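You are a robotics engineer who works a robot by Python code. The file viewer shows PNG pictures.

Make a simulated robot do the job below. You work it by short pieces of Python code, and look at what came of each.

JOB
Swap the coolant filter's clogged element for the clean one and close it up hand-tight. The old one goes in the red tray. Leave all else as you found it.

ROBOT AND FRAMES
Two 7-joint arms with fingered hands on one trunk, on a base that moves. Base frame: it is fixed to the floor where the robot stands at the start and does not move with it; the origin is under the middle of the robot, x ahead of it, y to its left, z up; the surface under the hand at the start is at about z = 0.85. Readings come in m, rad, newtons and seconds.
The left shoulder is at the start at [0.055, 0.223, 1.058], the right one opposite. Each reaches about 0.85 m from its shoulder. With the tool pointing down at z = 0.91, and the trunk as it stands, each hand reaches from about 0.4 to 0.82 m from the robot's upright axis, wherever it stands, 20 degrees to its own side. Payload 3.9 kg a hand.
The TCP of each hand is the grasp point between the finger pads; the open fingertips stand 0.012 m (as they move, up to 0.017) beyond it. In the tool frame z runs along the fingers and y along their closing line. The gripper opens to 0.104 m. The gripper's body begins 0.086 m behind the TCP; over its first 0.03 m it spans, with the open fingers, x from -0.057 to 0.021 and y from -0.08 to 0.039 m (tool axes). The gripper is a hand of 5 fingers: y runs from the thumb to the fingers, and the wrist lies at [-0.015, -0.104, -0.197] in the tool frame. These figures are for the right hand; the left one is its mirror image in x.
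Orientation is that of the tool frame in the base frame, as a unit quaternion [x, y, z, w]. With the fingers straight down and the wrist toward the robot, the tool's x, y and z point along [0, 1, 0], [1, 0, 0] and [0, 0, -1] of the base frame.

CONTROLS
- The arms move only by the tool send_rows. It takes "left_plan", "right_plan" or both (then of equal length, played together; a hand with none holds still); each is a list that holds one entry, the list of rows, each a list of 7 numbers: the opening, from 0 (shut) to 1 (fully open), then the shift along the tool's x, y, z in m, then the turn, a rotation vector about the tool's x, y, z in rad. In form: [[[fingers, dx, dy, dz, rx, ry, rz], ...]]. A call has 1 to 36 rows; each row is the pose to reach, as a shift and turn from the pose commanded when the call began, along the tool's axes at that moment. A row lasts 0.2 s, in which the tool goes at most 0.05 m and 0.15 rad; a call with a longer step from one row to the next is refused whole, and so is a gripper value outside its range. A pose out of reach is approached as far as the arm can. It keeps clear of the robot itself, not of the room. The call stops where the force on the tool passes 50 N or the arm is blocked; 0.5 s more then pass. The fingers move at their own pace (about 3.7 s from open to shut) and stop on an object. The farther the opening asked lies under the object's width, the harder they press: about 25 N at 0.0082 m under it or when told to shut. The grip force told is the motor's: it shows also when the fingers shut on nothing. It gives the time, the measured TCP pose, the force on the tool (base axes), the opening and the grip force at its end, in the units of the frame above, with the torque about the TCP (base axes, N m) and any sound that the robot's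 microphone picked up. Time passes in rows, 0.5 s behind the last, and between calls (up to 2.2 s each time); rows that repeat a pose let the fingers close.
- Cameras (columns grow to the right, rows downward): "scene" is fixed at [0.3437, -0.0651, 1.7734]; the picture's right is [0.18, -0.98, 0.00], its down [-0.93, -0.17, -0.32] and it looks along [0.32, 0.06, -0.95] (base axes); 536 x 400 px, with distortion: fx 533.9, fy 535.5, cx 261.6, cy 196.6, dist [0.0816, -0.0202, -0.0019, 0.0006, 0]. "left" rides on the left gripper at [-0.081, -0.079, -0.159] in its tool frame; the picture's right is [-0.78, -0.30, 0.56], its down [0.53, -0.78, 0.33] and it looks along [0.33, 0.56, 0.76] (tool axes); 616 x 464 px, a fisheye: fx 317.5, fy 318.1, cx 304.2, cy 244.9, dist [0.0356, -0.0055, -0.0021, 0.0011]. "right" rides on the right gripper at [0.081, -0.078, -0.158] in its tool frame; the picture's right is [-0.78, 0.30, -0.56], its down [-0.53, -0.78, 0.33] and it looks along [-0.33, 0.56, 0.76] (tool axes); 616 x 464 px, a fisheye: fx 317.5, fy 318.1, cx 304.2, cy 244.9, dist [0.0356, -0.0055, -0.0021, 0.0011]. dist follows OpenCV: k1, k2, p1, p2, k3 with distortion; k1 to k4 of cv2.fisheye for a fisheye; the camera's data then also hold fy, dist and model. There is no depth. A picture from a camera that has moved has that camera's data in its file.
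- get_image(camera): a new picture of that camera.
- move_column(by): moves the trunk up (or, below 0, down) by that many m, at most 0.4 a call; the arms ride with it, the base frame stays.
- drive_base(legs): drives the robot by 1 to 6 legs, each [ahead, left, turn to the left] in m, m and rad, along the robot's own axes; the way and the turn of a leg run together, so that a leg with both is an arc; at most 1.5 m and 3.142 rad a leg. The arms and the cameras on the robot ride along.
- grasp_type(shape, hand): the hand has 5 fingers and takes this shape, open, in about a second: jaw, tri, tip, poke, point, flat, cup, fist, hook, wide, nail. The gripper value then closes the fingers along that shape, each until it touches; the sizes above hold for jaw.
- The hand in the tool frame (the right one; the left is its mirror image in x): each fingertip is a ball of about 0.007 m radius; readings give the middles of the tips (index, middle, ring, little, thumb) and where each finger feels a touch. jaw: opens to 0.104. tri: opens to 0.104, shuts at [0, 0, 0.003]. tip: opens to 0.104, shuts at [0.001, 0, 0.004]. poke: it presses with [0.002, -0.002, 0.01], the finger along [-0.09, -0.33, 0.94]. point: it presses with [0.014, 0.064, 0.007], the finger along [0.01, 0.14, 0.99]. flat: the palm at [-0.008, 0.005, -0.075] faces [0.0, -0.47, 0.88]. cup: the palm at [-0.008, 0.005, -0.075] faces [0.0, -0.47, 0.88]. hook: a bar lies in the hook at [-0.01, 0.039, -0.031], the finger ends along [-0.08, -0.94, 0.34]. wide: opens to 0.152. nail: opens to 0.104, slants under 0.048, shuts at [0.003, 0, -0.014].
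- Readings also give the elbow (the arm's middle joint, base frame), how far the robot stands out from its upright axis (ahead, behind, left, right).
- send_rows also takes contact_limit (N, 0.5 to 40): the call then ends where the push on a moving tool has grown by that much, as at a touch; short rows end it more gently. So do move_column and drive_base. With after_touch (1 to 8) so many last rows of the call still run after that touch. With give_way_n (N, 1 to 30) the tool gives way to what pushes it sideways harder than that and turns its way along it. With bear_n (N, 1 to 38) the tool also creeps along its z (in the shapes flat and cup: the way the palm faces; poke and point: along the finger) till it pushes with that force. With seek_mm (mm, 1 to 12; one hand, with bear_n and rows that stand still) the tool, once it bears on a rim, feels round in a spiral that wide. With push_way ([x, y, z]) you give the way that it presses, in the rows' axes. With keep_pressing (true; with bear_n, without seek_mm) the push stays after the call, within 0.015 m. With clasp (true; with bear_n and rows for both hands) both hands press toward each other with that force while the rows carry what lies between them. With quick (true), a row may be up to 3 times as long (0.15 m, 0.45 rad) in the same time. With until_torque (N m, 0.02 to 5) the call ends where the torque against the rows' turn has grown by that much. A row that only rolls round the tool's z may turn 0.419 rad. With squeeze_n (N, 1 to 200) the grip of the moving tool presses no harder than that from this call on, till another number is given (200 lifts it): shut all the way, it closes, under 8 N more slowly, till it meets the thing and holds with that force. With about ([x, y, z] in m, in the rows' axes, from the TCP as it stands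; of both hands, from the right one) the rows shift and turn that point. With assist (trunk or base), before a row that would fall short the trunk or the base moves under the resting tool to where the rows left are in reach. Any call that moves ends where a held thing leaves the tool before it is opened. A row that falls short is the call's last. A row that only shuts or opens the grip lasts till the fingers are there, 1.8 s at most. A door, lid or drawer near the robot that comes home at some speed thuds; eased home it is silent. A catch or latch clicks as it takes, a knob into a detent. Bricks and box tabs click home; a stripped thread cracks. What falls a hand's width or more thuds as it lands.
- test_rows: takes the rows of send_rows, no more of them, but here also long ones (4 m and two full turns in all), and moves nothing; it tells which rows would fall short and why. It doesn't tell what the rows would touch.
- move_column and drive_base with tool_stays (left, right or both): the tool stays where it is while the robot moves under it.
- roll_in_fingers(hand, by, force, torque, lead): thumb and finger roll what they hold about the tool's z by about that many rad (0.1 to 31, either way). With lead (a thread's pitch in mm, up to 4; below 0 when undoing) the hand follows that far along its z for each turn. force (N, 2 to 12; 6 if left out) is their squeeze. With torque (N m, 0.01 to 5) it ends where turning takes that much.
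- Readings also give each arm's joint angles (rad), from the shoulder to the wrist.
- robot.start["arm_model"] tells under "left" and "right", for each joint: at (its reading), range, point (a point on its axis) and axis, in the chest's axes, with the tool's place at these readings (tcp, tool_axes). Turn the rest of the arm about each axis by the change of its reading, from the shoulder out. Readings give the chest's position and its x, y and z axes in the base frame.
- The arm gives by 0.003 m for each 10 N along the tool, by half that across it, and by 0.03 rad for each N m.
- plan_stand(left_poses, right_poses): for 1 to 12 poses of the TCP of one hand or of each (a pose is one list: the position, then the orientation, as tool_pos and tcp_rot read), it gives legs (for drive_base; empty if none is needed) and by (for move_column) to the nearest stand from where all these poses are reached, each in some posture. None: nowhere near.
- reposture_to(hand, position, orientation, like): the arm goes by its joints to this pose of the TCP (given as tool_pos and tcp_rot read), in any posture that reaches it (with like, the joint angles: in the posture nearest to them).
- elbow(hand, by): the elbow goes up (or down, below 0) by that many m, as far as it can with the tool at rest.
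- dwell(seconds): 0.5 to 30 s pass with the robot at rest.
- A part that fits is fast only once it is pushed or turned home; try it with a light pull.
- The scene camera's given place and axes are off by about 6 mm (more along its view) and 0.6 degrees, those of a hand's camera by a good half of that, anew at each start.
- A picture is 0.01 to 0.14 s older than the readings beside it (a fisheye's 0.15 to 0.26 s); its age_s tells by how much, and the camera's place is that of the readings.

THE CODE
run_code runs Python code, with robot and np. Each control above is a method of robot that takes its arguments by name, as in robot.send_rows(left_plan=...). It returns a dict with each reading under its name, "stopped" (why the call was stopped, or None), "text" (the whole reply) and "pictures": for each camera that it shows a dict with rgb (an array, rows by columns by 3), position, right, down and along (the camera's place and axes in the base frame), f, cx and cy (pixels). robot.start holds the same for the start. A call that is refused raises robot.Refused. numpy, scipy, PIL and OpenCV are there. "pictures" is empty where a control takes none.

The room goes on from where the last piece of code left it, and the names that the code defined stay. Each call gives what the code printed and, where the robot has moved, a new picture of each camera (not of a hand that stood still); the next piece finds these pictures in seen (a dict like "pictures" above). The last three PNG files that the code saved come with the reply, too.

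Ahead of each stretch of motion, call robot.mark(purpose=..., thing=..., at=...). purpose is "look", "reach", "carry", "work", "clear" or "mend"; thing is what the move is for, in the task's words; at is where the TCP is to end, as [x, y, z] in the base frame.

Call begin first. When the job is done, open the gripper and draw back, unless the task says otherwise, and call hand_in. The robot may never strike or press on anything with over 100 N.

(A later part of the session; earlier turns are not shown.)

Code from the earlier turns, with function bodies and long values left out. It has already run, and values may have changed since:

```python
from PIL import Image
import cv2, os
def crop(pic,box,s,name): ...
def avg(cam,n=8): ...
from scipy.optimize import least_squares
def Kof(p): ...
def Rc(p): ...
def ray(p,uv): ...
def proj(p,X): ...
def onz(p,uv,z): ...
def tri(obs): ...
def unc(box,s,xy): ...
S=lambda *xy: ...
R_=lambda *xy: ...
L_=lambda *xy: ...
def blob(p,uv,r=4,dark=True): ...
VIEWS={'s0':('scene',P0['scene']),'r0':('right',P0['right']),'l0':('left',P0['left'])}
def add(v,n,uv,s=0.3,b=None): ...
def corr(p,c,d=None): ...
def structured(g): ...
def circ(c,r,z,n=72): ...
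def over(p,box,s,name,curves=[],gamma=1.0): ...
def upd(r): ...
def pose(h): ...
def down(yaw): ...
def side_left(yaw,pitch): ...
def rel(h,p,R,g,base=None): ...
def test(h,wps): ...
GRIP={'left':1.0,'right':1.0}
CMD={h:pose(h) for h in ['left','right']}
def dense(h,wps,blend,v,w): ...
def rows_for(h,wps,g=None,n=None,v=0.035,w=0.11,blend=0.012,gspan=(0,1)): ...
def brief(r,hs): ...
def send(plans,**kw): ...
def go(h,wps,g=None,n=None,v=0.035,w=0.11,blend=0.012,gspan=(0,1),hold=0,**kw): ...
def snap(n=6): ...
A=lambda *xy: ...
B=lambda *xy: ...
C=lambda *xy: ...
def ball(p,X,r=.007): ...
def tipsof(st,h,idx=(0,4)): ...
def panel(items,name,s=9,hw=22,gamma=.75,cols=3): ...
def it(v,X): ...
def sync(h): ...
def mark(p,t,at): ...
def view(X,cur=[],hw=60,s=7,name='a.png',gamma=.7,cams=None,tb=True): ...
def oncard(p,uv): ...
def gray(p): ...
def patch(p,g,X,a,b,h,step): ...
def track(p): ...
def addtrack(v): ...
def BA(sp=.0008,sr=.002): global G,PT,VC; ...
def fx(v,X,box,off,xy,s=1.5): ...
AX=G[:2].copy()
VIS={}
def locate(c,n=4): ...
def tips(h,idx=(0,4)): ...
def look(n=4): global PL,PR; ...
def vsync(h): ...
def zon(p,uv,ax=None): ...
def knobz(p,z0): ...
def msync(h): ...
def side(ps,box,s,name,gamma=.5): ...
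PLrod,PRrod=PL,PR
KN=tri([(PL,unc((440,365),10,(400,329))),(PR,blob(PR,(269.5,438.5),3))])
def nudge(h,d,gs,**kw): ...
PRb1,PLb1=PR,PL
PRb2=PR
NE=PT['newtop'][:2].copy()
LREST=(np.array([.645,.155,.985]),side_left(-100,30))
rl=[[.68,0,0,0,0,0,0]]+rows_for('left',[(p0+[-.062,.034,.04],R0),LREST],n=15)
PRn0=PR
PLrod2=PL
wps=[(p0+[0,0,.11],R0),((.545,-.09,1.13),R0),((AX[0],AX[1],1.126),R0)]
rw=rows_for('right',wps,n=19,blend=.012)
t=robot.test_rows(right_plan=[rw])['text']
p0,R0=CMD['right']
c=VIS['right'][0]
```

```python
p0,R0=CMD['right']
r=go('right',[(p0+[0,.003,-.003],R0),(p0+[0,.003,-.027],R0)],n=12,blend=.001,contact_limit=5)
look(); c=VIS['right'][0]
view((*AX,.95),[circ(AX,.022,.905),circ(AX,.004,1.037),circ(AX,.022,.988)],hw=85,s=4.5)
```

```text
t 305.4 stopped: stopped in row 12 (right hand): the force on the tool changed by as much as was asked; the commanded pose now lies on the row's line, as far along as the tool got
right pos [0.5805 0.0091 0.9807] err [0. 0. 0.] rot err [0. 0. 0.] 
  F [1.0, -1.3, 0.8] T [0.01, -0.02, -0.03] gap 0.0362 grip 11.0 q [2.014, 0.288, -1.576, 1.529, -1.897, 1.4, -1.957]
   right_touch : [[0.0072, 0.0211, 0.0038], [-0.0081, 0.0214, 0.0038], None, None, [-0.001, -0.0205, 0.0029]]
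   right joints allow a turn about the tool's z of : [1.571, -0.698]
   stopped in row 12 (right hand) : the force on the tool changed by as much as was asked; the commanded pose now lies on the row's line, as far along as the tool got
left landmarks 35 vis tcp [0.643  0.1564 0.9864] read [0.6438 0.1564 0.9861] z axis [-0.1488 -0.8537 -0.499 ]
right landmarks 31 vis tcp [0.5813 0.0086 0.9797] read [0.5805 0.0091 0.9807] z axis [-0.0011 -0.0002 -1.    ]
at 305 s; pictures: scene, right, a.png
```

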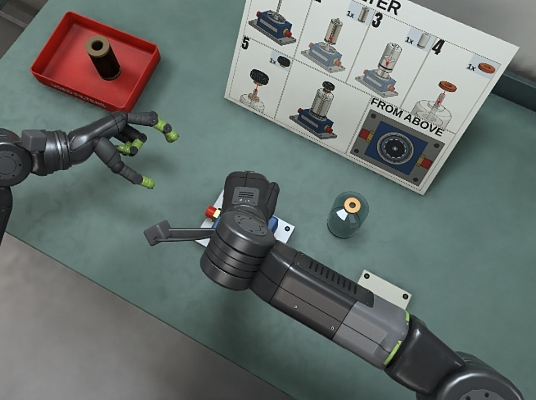

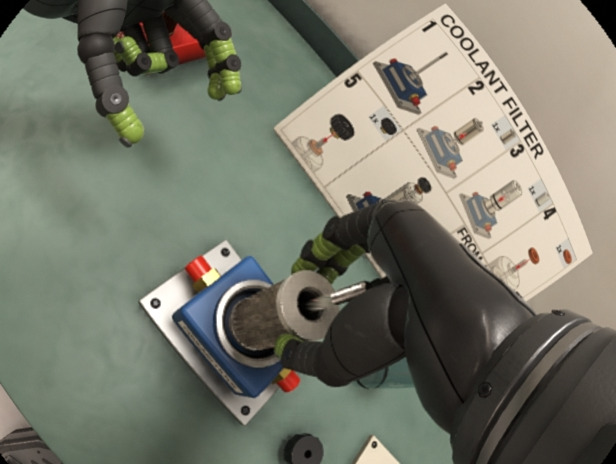

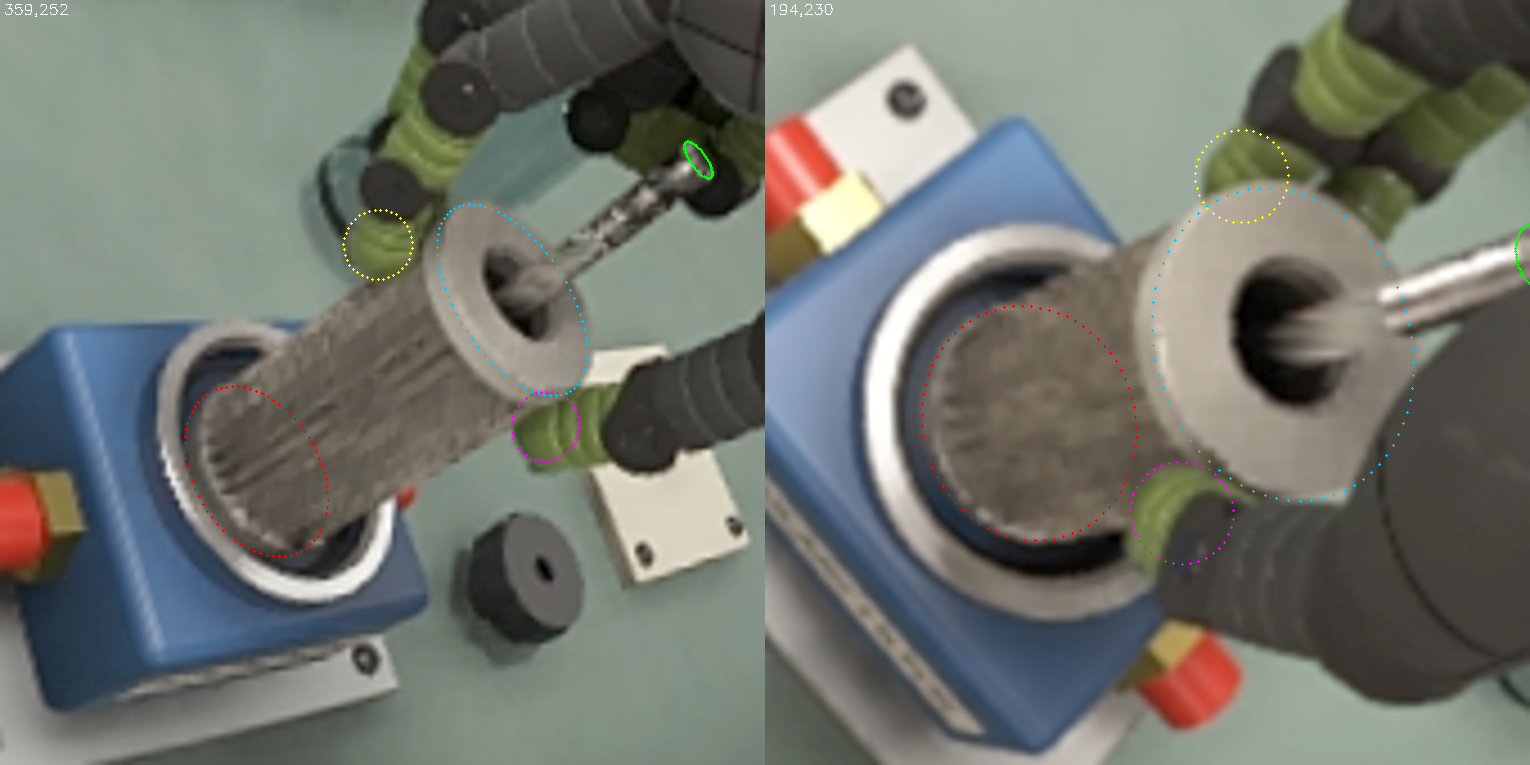

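```python
def orange(p,X,rad):
    u,v=proj(p,X)[0]; im=p['rgb'].astype(float)
    ys,xs=np.mgrid[0:im.shape[0],0:im.shape[1]]
    m=((im[...,0]>1.45*im[...,1])&(im[...,0]>1.8*im[...,2])&(np.hypot(xs-u,ys-v)<rad)).astype(np.uint8)
    h=cv2.convexHull(cv2.findNonZero(m)); M=cv2.moments(h); return (M['m10']/M['m00'],M['m01']/M['m00'])
X=np.array([.633,-.164,.961])
W,e=tri([(p,orange(p,X,24)) for p in (PRn0,VC['r4'],VC['l4'],PLrod2)]); print(W,e)
panel([(p,np.array([*W[:2],.91]),[circ(W,.013,.963),circ(W,.0285,.851),circ(W,.029,.864),circ(W,.029,.949)]) for p in (PRn0,VC['l4'])],'a.png',s=6,hw=62,cols=2)
p0,R0=CMD['right']
mark('clear',"the clean element",p0+[0,0,.05])
r=send({'right':[[.6,0,0,0,0,0,0]]})
mark('reach',"the coolant filter's bowl",(*W[:2],.942))
r=go('right',[(p0+[0,0,.058],down(5)),((W[0],W[1],1.012),down(5)),((W[0],W[1],.9415),down(5))],g=.76,n=14,blend=.008,gspan=(0,.4))
look(); view((*W[:2],.93),[circ(W,.013,.963),circ(W,.029,.864)],hw=85,s=4.5,name='b.png')
PS=corr(avg('scene',4),'scene')
view((*AX,.97),[circ(AX,.022,.905),circ(AX,.004,1.037),circ(AX,.022,.988)],hw=60,s=6,name='c.png',cams=[PL,PS],tb=False)
```

```text
[ 0.6319 -0.164   0.9627] [[-0.4, -0.0], [-0.3, 0.5], [0.1, -0.2], [0.1, -0.3]]
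t 307.1 stopped: None
right pos [0.5804 0.0093 0.9803] err [-0.1  0.2 -0.4] rot err [0. 0. 0.] 
  F [0.4, 0.3, 0.9] T [-0.02, -0.02, -0.01] gap 0.0636 grip 0.0 q [2.012, 0.288, -1.576, 1.529, -1.897, 1.398, -1.955]
   left_mean force : [0.02, -0.11, 0.07]
   right_mean force : [0.22, -0.32, 0.26]
   right joints allow a turn about the tool's z of : [1.571, -0.698]
t 310.9 stopped: None
right pos [ 0.6317 -0.165   0.9403] err [-0.181  -1.0057 -1.2   ] rot err [-0.0042 -0.0016 -0.0038] 
  F [0.4, -0.7, 0.5] T [0.04, 0.04, -0.01] gap 0.0804 grip 0.1 q [1.899, 0.663, -1.567, 1.543, -1.918, 1.237, -2.283]
   right joints allow a turn about the tool's z of : [1.92, -0.349]
left landmarks 33 vis tcp [0.6444 0.1542 0.9887] read [0.6456 0.1551 0.9861] z axis [-0.1486 -0.8541 -0.4984]
right landmarks 16 vis tcp [ 0.6328 -0.1651  0.9389] read [ 0.6317 -0.165   0.9403] z axis [ 0.0017 -0.0045 -1.    ]
at 311 s; pictures: scene, right, a.png, b.png, c.png
```

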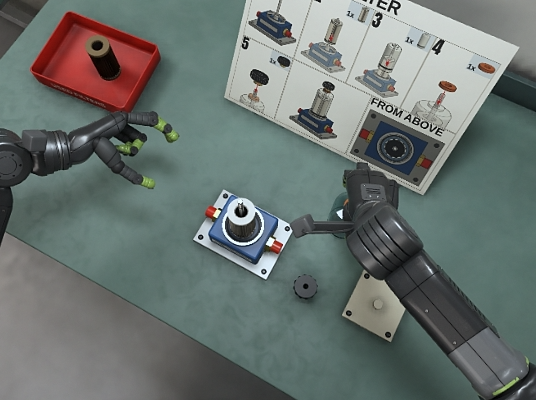

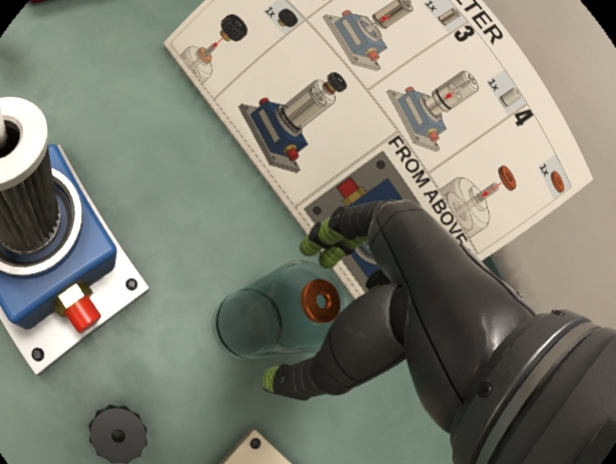

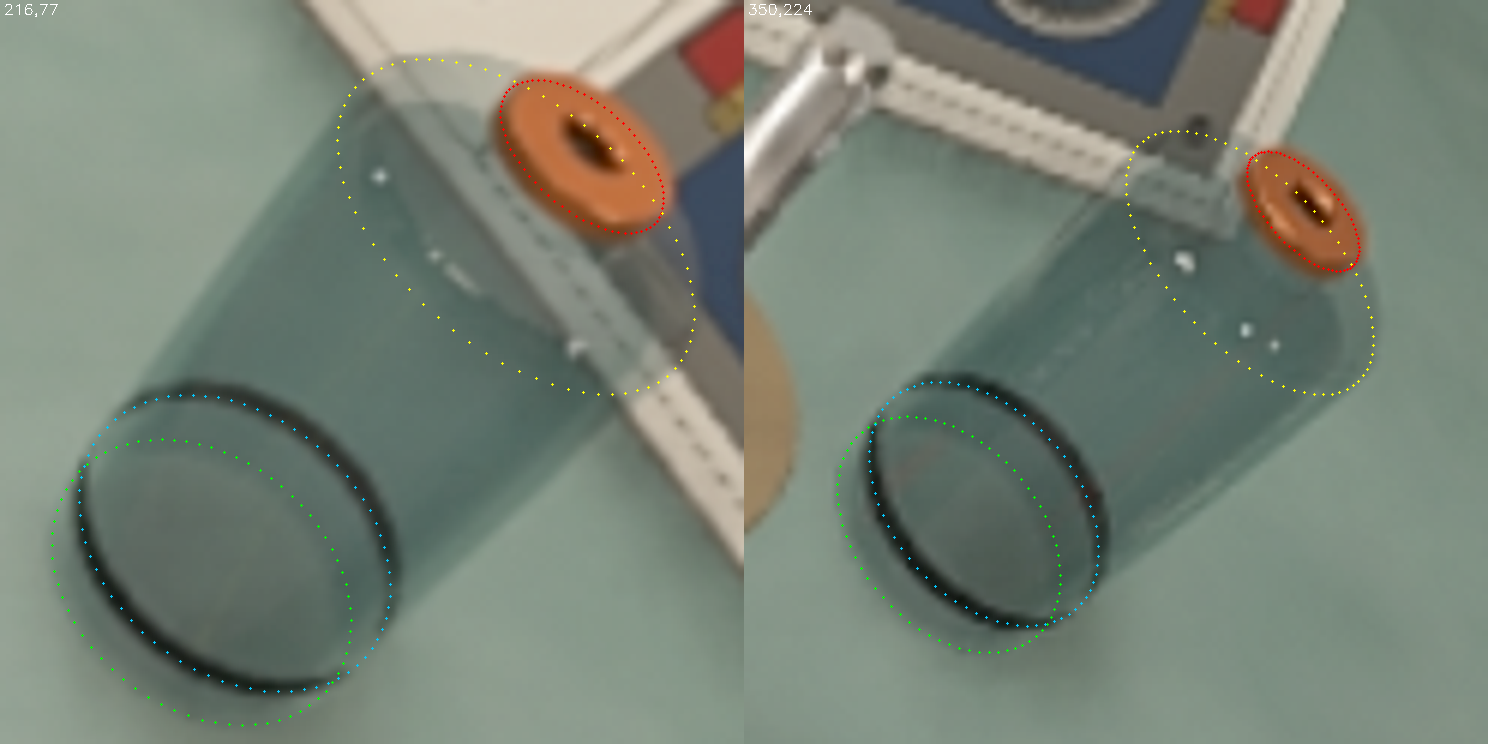

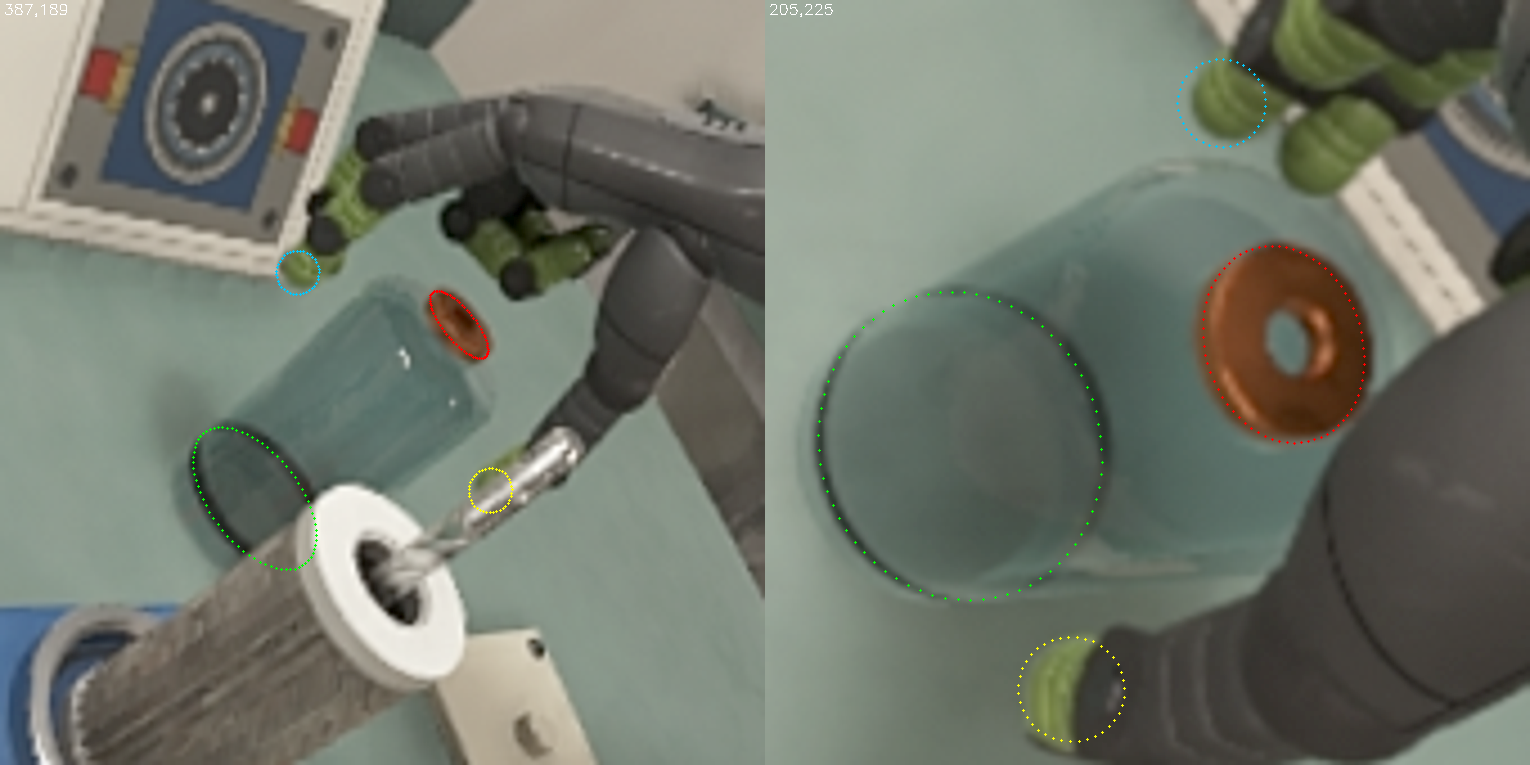

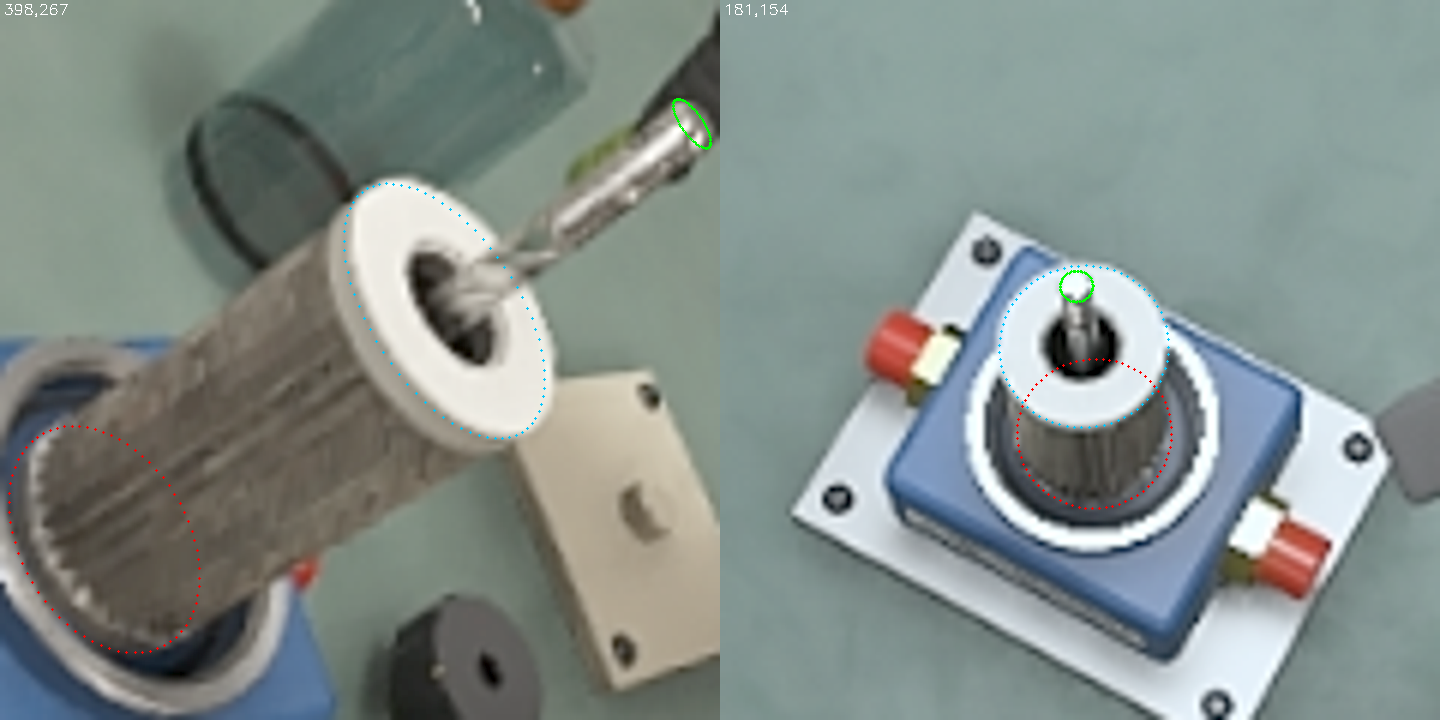

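```python
r=nudge('right',(0,0,0),(.70,.65,.61,0,0,0),squeeze_n=12); print(r['right_fingertips'])
if r['right_grip_force']>9 and r['right_finger_gap']>.045:
    p0,R0=CMD['right']
    mark('carry',"the coolant filter's bowl with its washer",(*AX,.997))
    T=(AX[0]+.0015,AX[1]-.0003)
    wps=[((p0[0],p0[1],1.08),R0),((.62,-.115,1.158),R0),((*T,1.162),R0),((*T,1.094),R0)]
    r=go('right',wps,n=26,blend=.009)
    look(); c=VIS['right'][0]
    view((*AX,1.03),[circ(AX,.029,c[2]-.077),circ(AX,.004,1.037),circ(AX,.022,.988),circ(AX,.013,c[2]+.0225)],hw=85,s=4.5)
    side([PRb2,PR],(200,240,360,380),4.5,'b.png',.7)
```

```text
t 314.8 stopped: None
right pos [ 0.6317 -0.1649  0.94  ] err [-0.181  -0.9057 -1.5   ] rot err [-0.0043  0.0012 -0.0038] 
  F [0.1, 0.3, 0.1] T [0.0, -0.02, 0.01] gap 0.0492 grip 12.0 q [1.899, 0.663, -1.567, 1.543, -1.918, 1.237, -2.281]
   left_mean force : [0.0, -0.02, 0.01]
   right_mean force : [0.07, -0.06, 0.08]
   right_touch : [[0.0084, 0.0258, 0.0039], [-0.0077, 0.0257, 0.0038], None, None, [0.0009, -0.0297, 0.0029]]
   right joints allow a turn about the tool's z of : [1.92, -0.349]
[[0.0083, 0.0307, 0.0046], [-0.0088, 0.031, 0.0039], [-0.0254, -0.0072, -0.0644], [-0.0368, -0.0074, -0.0681], [0.0, -0.0356, 0.0032]]
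t 320.9 stopped: None
right pos [0.5825 0.0057 1.092 ] err [-0.1358 -1.2293 -2.    ] rot err [-0.0043  0.0012 -0.0038] 
  F [-0.6, 0.7, -1.0] T [-0.02, 0.02, 0.02] gap 0.0489 grip 11.9 q [2.169, 0.225, -1.484, 1.316, -1.747, 1.517, -2.126]
   right_touch : [[0.0079, 0.0272, 0.0037], [-0.008, 0.0257, 0.0037], None, None, [0.0028, -0.0303, 0.003]]
   right joints allow a turn about the tool's z of : [1.222, -0.698]
left landmarks 35 vis tcp [0.6442 0.1548 0.9871] read [0.6445 0.1548 0.9861] z axis [-0.1482 -0.8546 -0.4976]
right landmarks 26 vis tcp [0.5838 0.0054 1.0919] read [0.5825 0.0057 1.092 ] z axis [-0.0007 -0.0044 -1.    ]
at 321 s; pictures: scene, right, a.png, b.png
```

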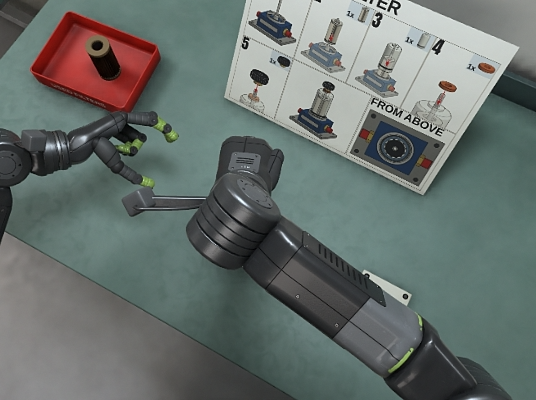

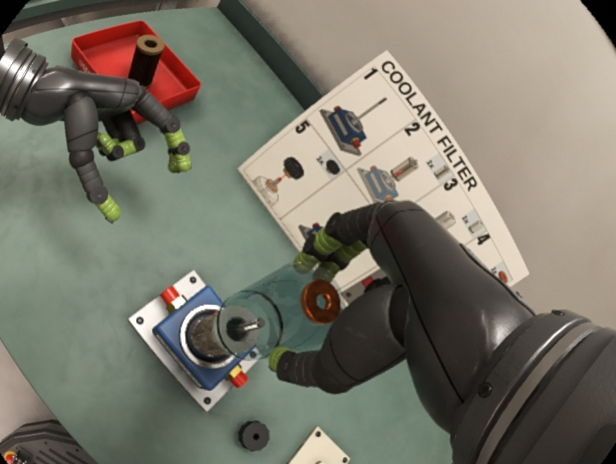

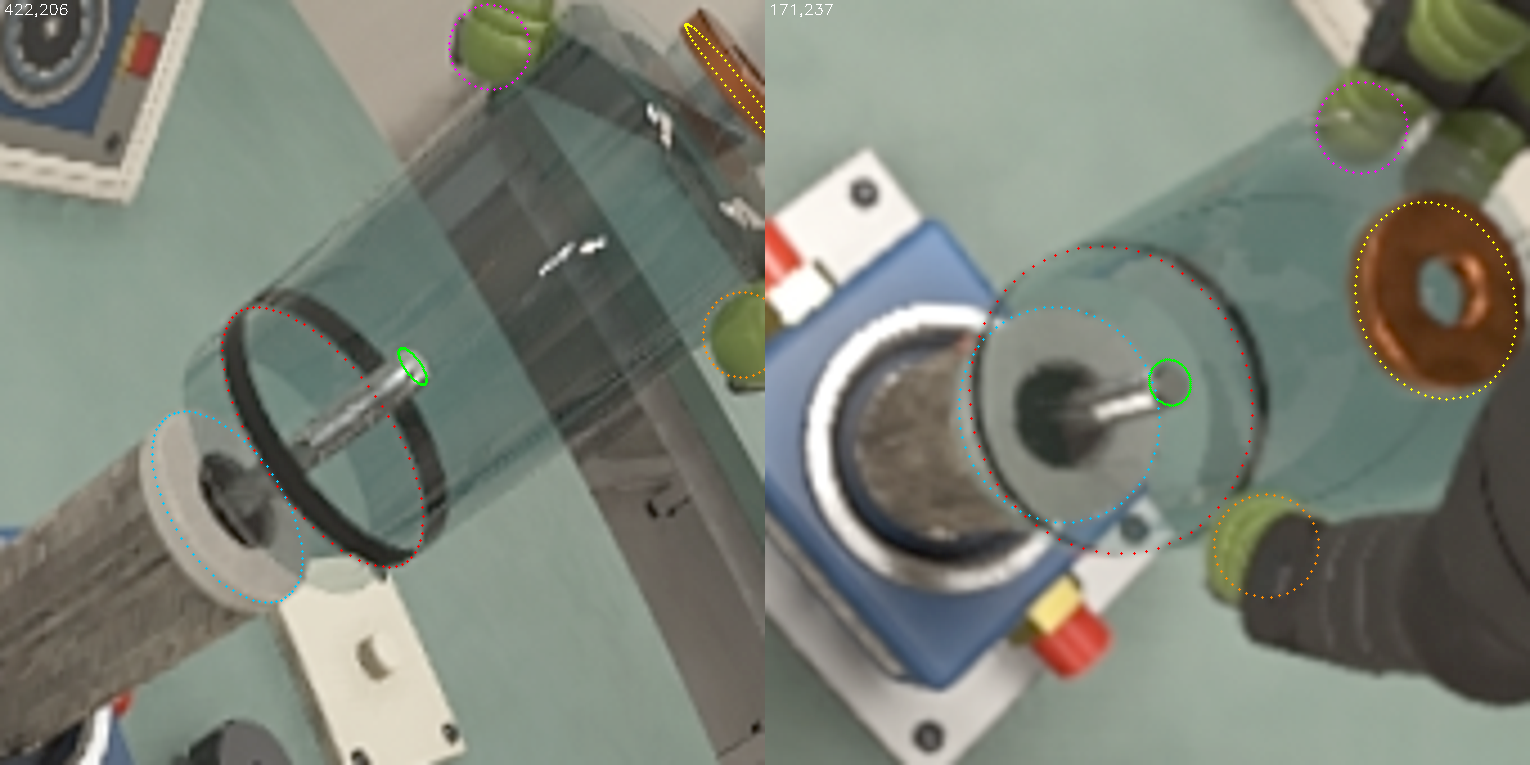

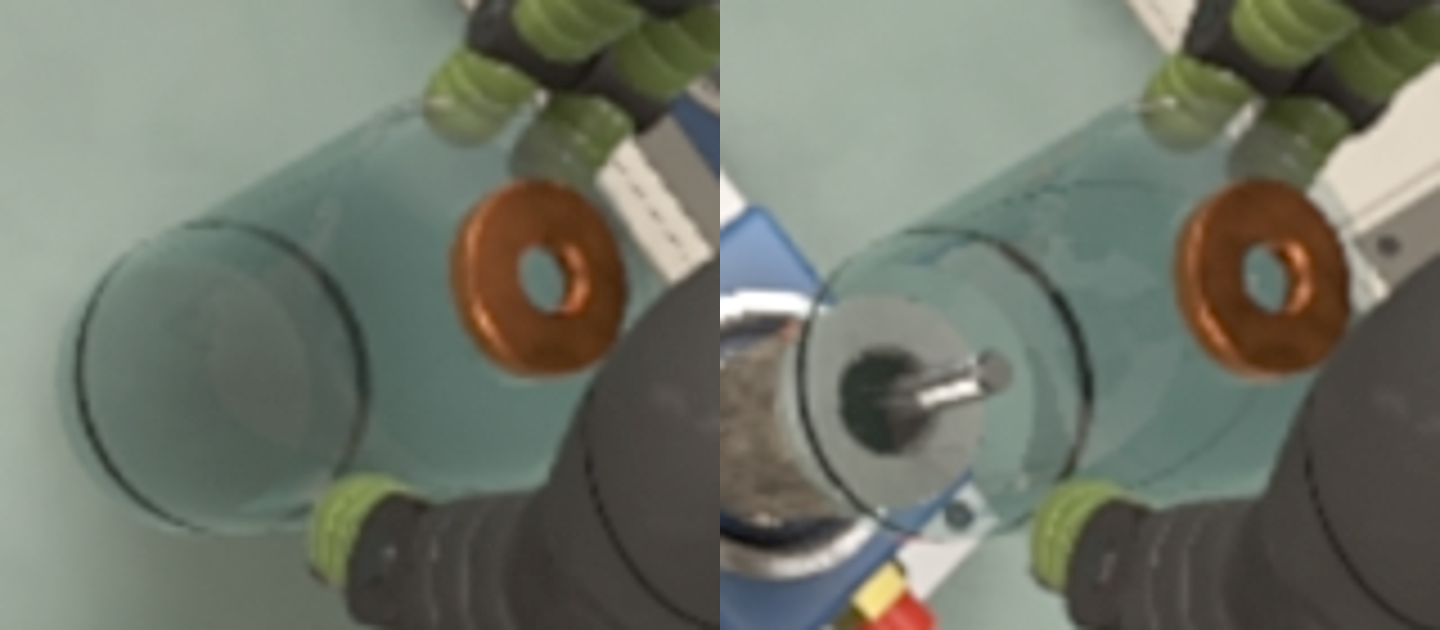

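```python
def hullc(uv):
    M=cv2.moments(cv2.convexHull(uv.astype(np.float32))); return np.array([M['m10']/M['m00'],M['m01']/M['m00']]),M['m00']
def orange2(p,X,rad=28,s=4):
    u,v=proj(p,X)[0]; u0,v0=int(u)-rad,int(v)-rad
    im=np.array(Image.fromarray(p['rgb']).crop((u0,v0,u0+2*rad,v0+2*rad)).resize((2*rad*s,2*rad*s),Image.BICUBIC)).astype(float)
    d=im[...,0]-im[...,1]; core=(im[...,0]>1.5*im[...,1])&(im[...,1]>1.15*im[...,2])
    m=((d>0.5*np.median(d[core]))&(im[...,1]>1.08*im[...,2])).astype(np.uint8)
    n,lab,stt,_=cv2.connectedComponentsWithStats(m); k=1+stt[1:,4].argmax()
    pts=(cv2.findNonZero((lab==k).astype(np.uint8)).reshape(-1,2)+.5)/s-.5+[u0,v0]
    return hullc(pts)
def washer(ps,X0):
    obs=[orange2(p,X0) for p in ps]
    mod=lambda p,X:hullc(proj(p,np.r_[circ(X,.013,X[2]+.002),circ(X,.013,X[2]-.002)]))
    s=least_squares(lambda X:np.concatenate([mod(p,X)[0]-o[0] for p,o in zip(ps,obs)]),X0,diff_step=2e-3,x_scale=1e-3)
    return s.x,np.round(s.fun,2),[round(o[1]/mod(p,s.x)[1],3) for p,o in zip(ps,obs)]
from scipy.optimize import minimize
from scipy.ndimage import map_coordinates
def ring(ps,X0):
    gs=[]
    for p in ps:
        g=np.log(p['rgb'].astype(float).mean(2)+5); gs.append(cv2.GaussianBlur(g,(0,0),1.2)-cv2.GaussianBlur(g,(0,0),4))
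    def f(d):
        X=X0+d*1e-3
        return sum(map_coordinates(g,proj(p,circ(X,.0295,X[2]+dz,120))[:,::-1].T,order=1).mean() for p,g in zip(ps,gs) for dz in (-.001,0,.001))
    return X0+minimize(f,np.zeros(3),method='Nelder-Mead',options=dict(initial_simplex=np.r_[[np.zeros(3)],np.eye(3)])).x*1e-3
print('AX',AX)
print('on rod ',washer([PLrod,PRrod],np.array([*AX,1.0175])))
print('lifted ',washer([PLb1,PRb1],np.array([*AX,1.048])))
print('now    ',washer([PL,PR],np.array([*AX,c[2]+.021])), 'ring',ring([PL,PR],np.array([*AX,c[2]-.076])))
```

```text
AX [0.5811 0.0072]
on rod  (array([0.5811, 0.0071, 1.0174]), array([ 0.02,  0.09,  0.05, -0.07]), [0.925, 0.916])
lifted  (array([0.581 , 0.0073, 1.0486]), array([-0.06, -0.79, -0.38,  0.46]), [0.935, 0.934])
now     (array([0.5817, 0.0079, 1.1155]), array([ 0.03,  0.17,  0.09, -0.11]), [1.048, 0.949]) ring [0.5813 0.0066 1.0177]
at 321 s; pictures: none, as the robot has not moved
```

```python
p0,R0=CMD['right']
r=go('right',[(p0+[0,0,-.063],R0)],n=9,contact_limit=4)
look(); c=VIS['right'][0]
Wc=washer([PL,PR],np.array([*AX,c[2]+.023])); print(Wc,'off',(Wc[0][:2]-AX)*1000,'ring',ring([PL,PR],np.array([*AX,c[2]-.0745])))
view((*AX,1.04),[circ(AX,.004,1.037),circ(AX,.013,Wc[0][2]+.002)],hw=45,s=8,tb=False)
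```

```text
t 324.0 stopped: None
right pos [0.5838 0.0059 1.0311] err [ 1.1642 -1.0293  0.1   ] rot err [-0.0042 -0.0016 -0.0038] 
  F [0.1, -0.4, -0.4] T [-0.03, -0.01, 0.06] gap 0.0497 grip 11.9 q [2.08, 0.267, -1.536, 1.443, -1.824, 1.449, -2.03]
   right_touch : [[0.008, 0.0255, 0.004], [-0.0064, 0.0256, 0.0034], None, None, [0.0006, -0.03, 0.0032]]
   right joints allow a turn about the tool's z of : [1.396, -0.698]
left landmarks 35 vis tcp [0.6444 0.1547 0.9871] read [0.6446 0.1548 0.9861] z axis [-0.1482 -0.8546 -0.4977]
right landmarks 30 vis tcp [0.5855 0.0046 1.0324] read [0.5838 0.0059 1.0311] z axis [ 0.0027 -0.0051 -1.    ]
(array([0.5812, 0.007 , 1.0568]), array([ 0.  ,  0.06,  0.03, -0.03]), [1.009, 0.925]) off [ 0.1125 -0.257 ] ring [0.5821 0.0066 0.9583]
at 324 s; pictures: scene, right, a.png
```

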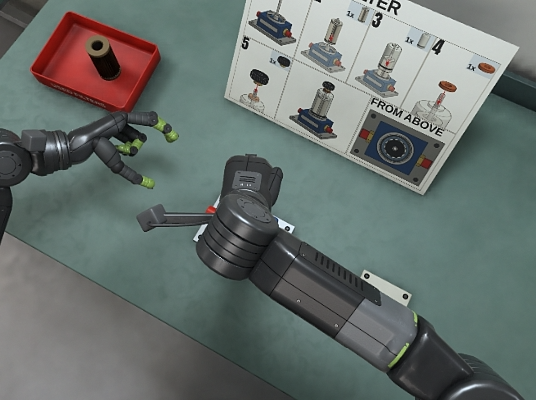

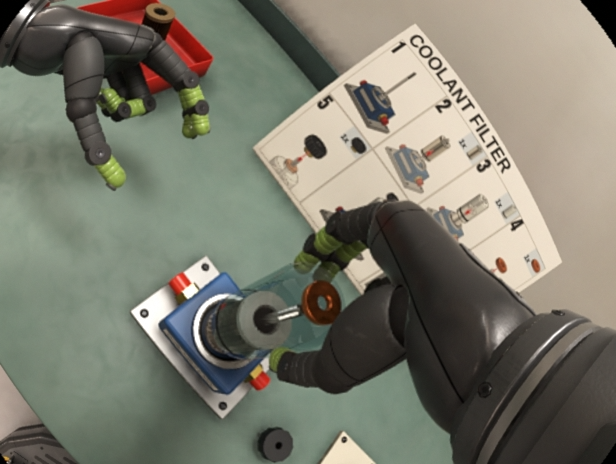

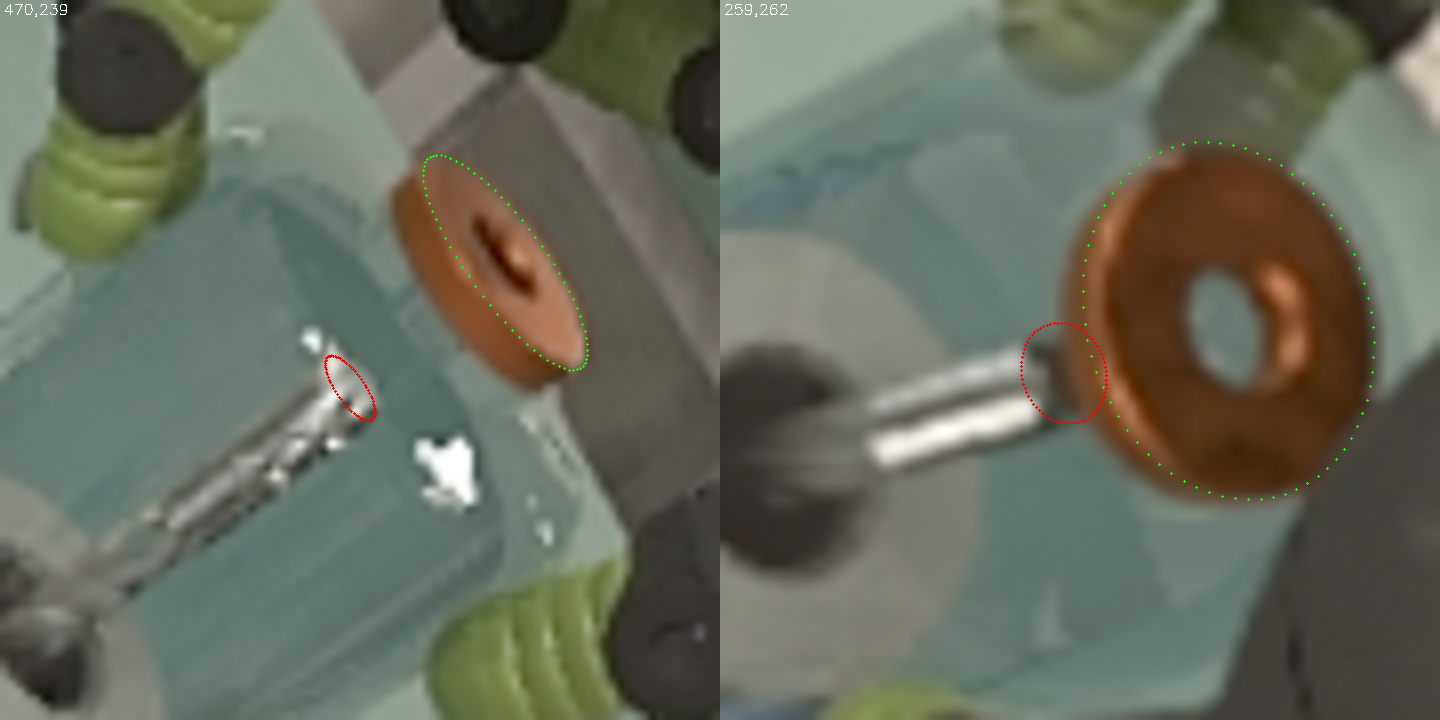

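```python
p0,R0=CMD['right']; PRb3=PR
r=go('right',[(p0+[0,0,-.0205],R0)],n=8,contact_limit=3)
look(); c=VIS['right'][0]
Wc=washer([PL,PR],np.array([*AX,c[2]+.024])); print(Wc,'off',(Wc[0][:2]-AX)*1000,'ring',ring([PL,PR],np.array([*AX,c[2]-.0745])))
view((*AX,1.03),[circ(AX,.004,1.037),circ(AX,.013,Wc[0][2]+.002)],hw=45,s=8,tb=False)
```

```text
t 325.9 stopped: None
right pos [0.5839 0.0055 1.0089] err [ 1.2642 -1.4293 -1.6   ] rot err [-0.0042 -0.0016 -0.0038] 
  F [0.3, 0.2, -0.5] T [-0.02, 0.01, 0.03] gap 0.0497 grip 11.5 q [2.051, 0.278, -1.555, 1.478, -1.854, 1.426, -1.997]
   right_touch : [[0.0086, 0.0255, 0.0046], [-0.0082, 0.0256, 0.0034], None, None, [0.0017, -0.0297, 0.0031]]
   right joints allow a turn about the tool's z of : [1.396, -0.698]
left landmarks 35 vis tcp [0.6442 0.1547 0.9871] read [0.6445 0.1547 0.9861] z axis [-0.1483 -0.8546 -0.4977]
right landmarks 31 vis tcp [0.5841 0.007  1.0105] read [0.5839 0.0055 1.0089] z axis [ 0.0029 -0.0044 -1.    ]
(array([0.5806, 0.0082, 1.0336]), array([ 0.01, -0.26, -0.15,  0.11]), [0.926, 0.922]) off [-0.5505  0.9378] ring [0.5812 0.0079 0.9351]
at 326 s; pictures: scene, right, a.png
```

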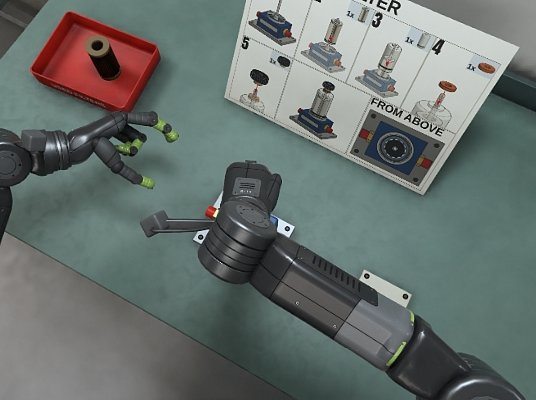

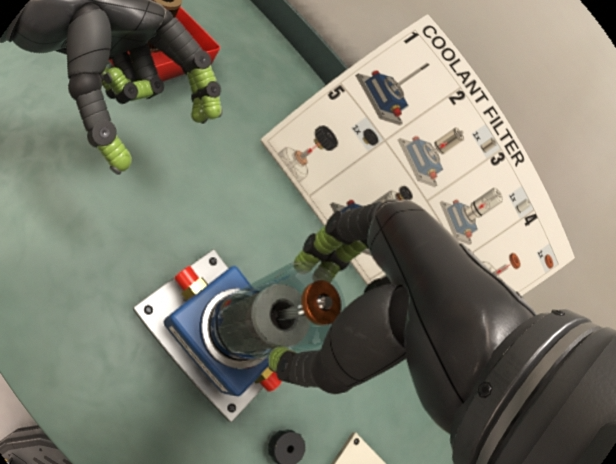

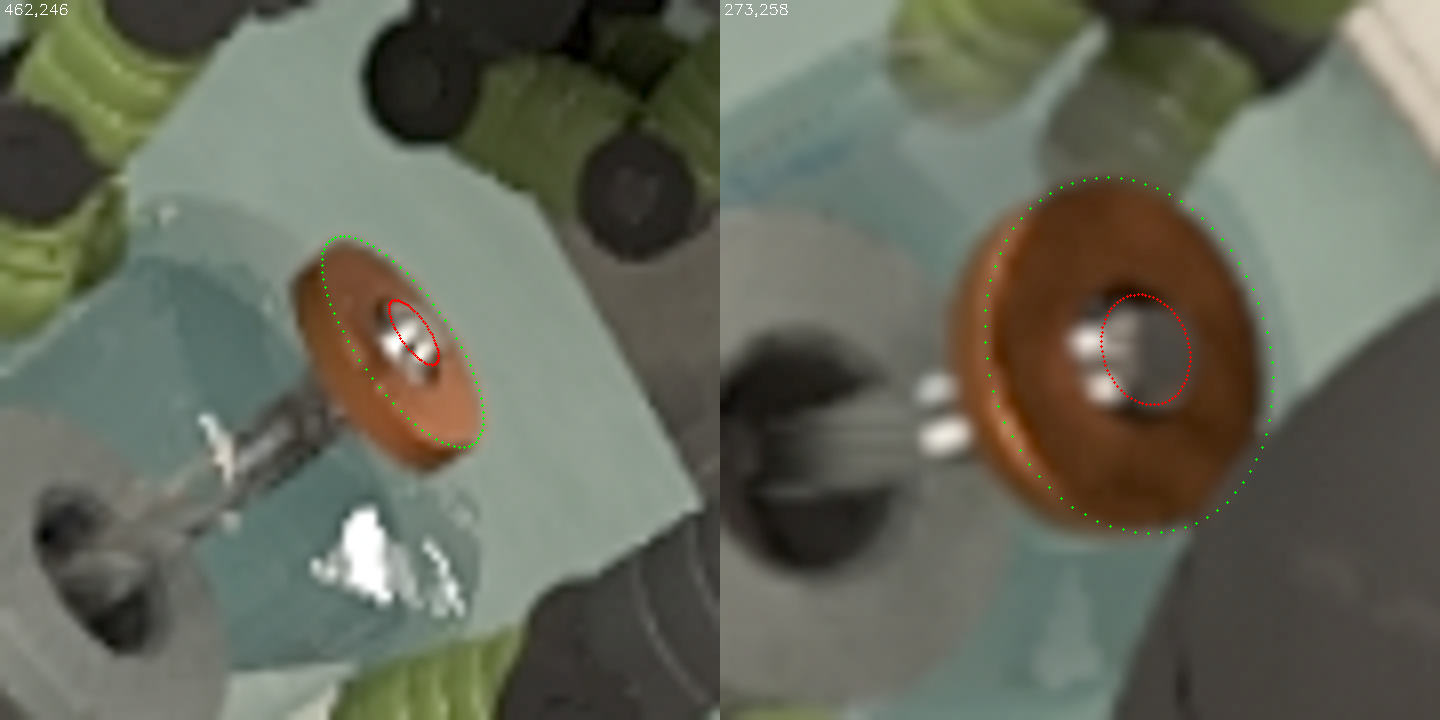

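```python
p0,R0=CMD['right']
r=go('right',[(p0+[0,-.0003,-.0205],R0)],n=9,contact_limit=5)
look(); c=VIS['right'][0]
Wc=washer([PL,PR],np.array([*AX,c[2]+.024])); print(Wc,'off',(Wc[0][:2]-AX)*1000,'ring',ring([PL,PR],np.array([*AX,c[2]-.0745])),'at first',ring([PLrod,PRrod],np.array([*AX,.919])))
view((*AX,.97),[circ(AX,.004,1.037),circ(AX,.013,1.0195)],hw=85,s=4.5,tb=False)
```

```text
t 328.2 stopped: stopped in row 9 (right hand): the force on the tool changed by as much as was asked; the commanded pose now lies on the row's line, as far along as the tool got
right pos [0.5826 0.0073 0.9942] err [0. 0. 0.] rot err [0. 0. 0.] 
  F [1.5, 0.6, 1.8] T [0.01, 0.03, -0.05] gap 0.0496 grip 11.7 q [2.028, 0.281, -1.569, 1.497, -1.876, 1.408, -1.976]
   right_touch : [[0.0083, 0.0263, 0.0045], [-0.0083, 0.0262, 0.0031], None, None, [0.0007, -0.0301, 0.0033]]
   right joints allow a turn about the tool's z of : [1.571, -0.698]
   stopped in row 9 (right hand) : the force on the tool changed by as much as was asked; the commanded pose now lies on the row's line, as far along as the tool got
left landmarks 35 vis tcp [0.6445 0.1549 0.9865] read [0.6445 0.1545 0.986 ] z axis [-0.1496 -0.8543 -0.4978]
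right landmarks 31 vis tcp [0.5836 0.0078 0.994 ] read [0.5826 0.0073 0.9942] z axis [-0.0005 -0.0031 -1.    ]
(array([0.5809, 0.0086, 1.0181]), array([ 0.01, -0.14, -0.08,  0.06]), [0.918, 0.898]) off [-0.2567  1.333 ] ring [0.5817 0.0064 0.917 ] at first [0.5814 0.0061 0.9149]
at 328 s; pictures: scene, right, a.png
```

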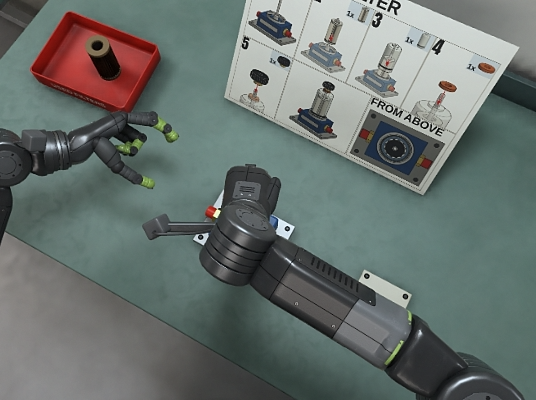

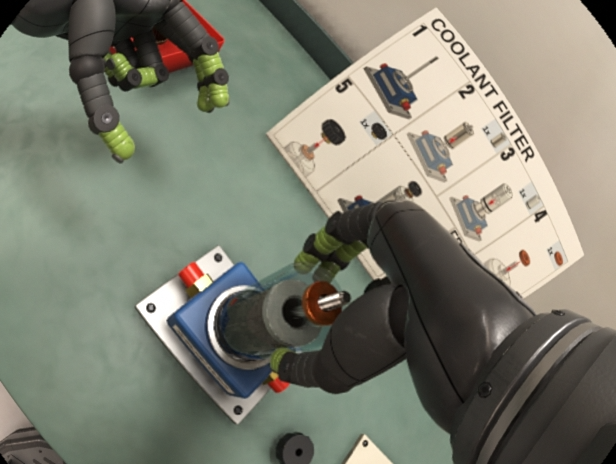

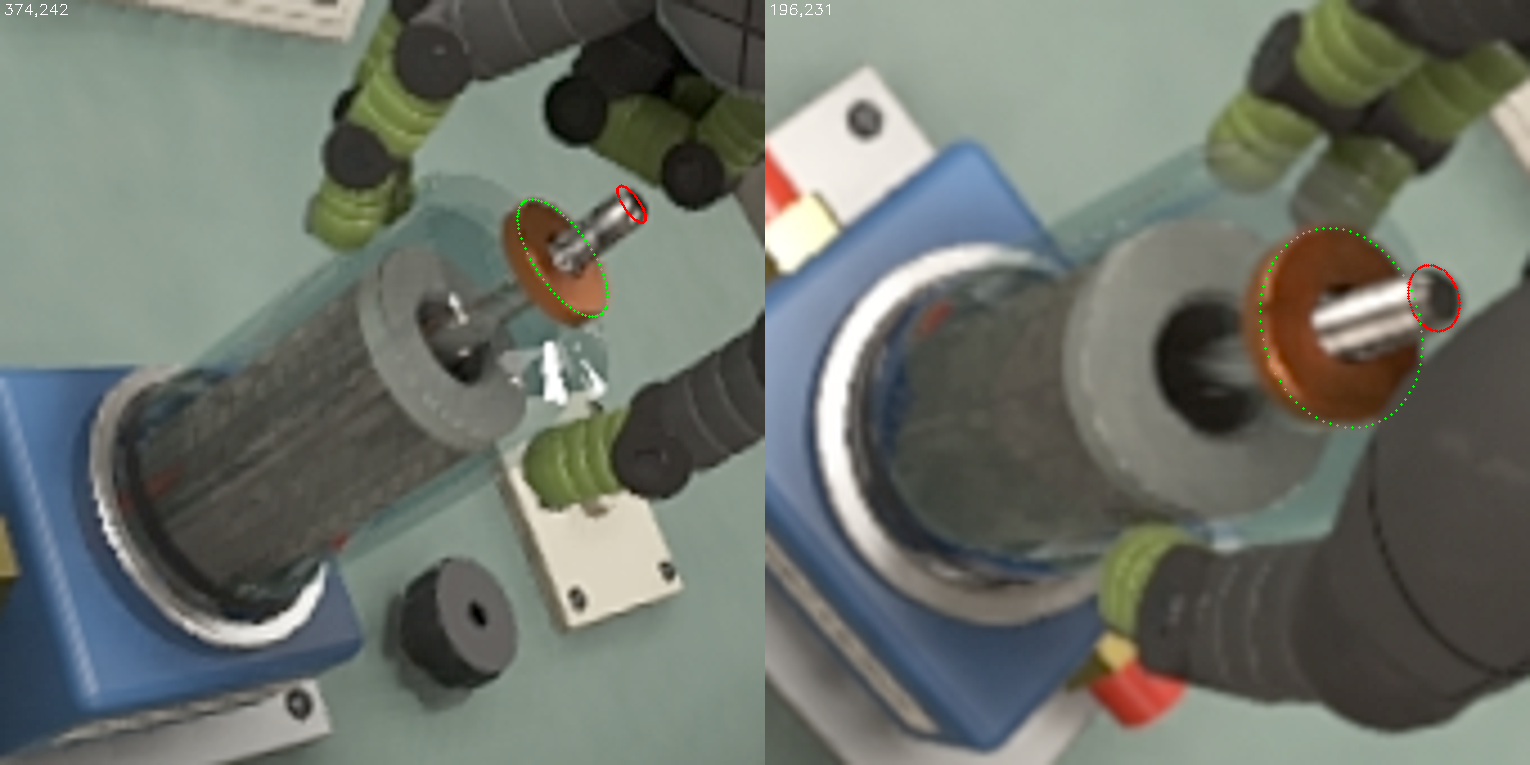

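```python
p0,R0=CMD['right']; K=KN[0]
mark('clear',"the coolant filter's bowl",p0+[0,0,.055])
r=send({'right':[[.72,0,0,0,0,0,0]]})
mark('reach',"the coolant filter's knob",(*K[:2],.8695))
r=go('right',[(p0+[0,0,.06],down(5)),((.545,-.06,1.045),down(5)),((K[0],K[1],.96),down(5)),((K[0],K[1],.905),down(5))],g=.85,n=13,blend=.008,gspan=(0,.4))
r=upd(robot.grasp_type(shape='tip',hand='right')); GRIP['right']=1.0
look(); view(K,[circ(K,.0195,K[2])],hw=70,s=5)
PS=corr(avg('scene',4),'scene')
view((*AX,.975),[circ(AX,.004,1.037),circ(AX,.013,1.0195),circ(AX,.029,1.005),circ(AX,.0295,.918)],hw=70,s=5.5,name='c.png',cams=[PL,PLrod],tb=False)
view((*AX,.93),[circ(AX,.0295,.918)],hw=80,s=4.5,name='b.png',cams=[PR,VC['r3']],tb=False)
```

```text
t 329.9 stopped: None
right pos [0.5825 0.0073 0.9937] err [-0.1  0.  -0.5] rot err [0. 0. 0.] 
  F [0.3, 0.5, -0.6] T [0.02, -0.03, 0.02] gap 0.0743 grip 0.1 q [2.028, 0.281, -1.571, 1.499, -1.878, 1.408, -1.974]
   left_mean force : [-0.18, -0.22, -0.16]
   right_mean force : [0.16, -0.12, 0.63]
   right joints allow a turn about the tool's z of : [1.571, -0.698]
t 333.0 stopped: None
right pos [ 0.5068 -0.1176  0.9069] err [ 1.5863 -2.0853  1.9   ] rot err [0.0057 0.0002 0.0061] 
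  F [0.3, -0.1, -0.4] T [0.0, 0.02, 0.03] gap 0.0876 grip 0.1 q [1.909, 0.742, -1.639, 2.058, -2.042, 1.346, -1.845]
   right joints allow a turn about the tool's z of : [5.411, -0.698]
left landmarks 35 vis tcp [0.643  0.155  0.9867] read [0.6439 0.1549 0.986 ] z axis [-0.1486 -0.855  -0.4968]
right landmarks 19 vis tcp [ 0.5066 -0.1184  0.9072] read [ 0.5066 -0.1179  0.907 ] z axis [-0.0011  0.0038 -1.    ]
at 337 s; pictures: scene, right, a.png, c.png, b.png
```

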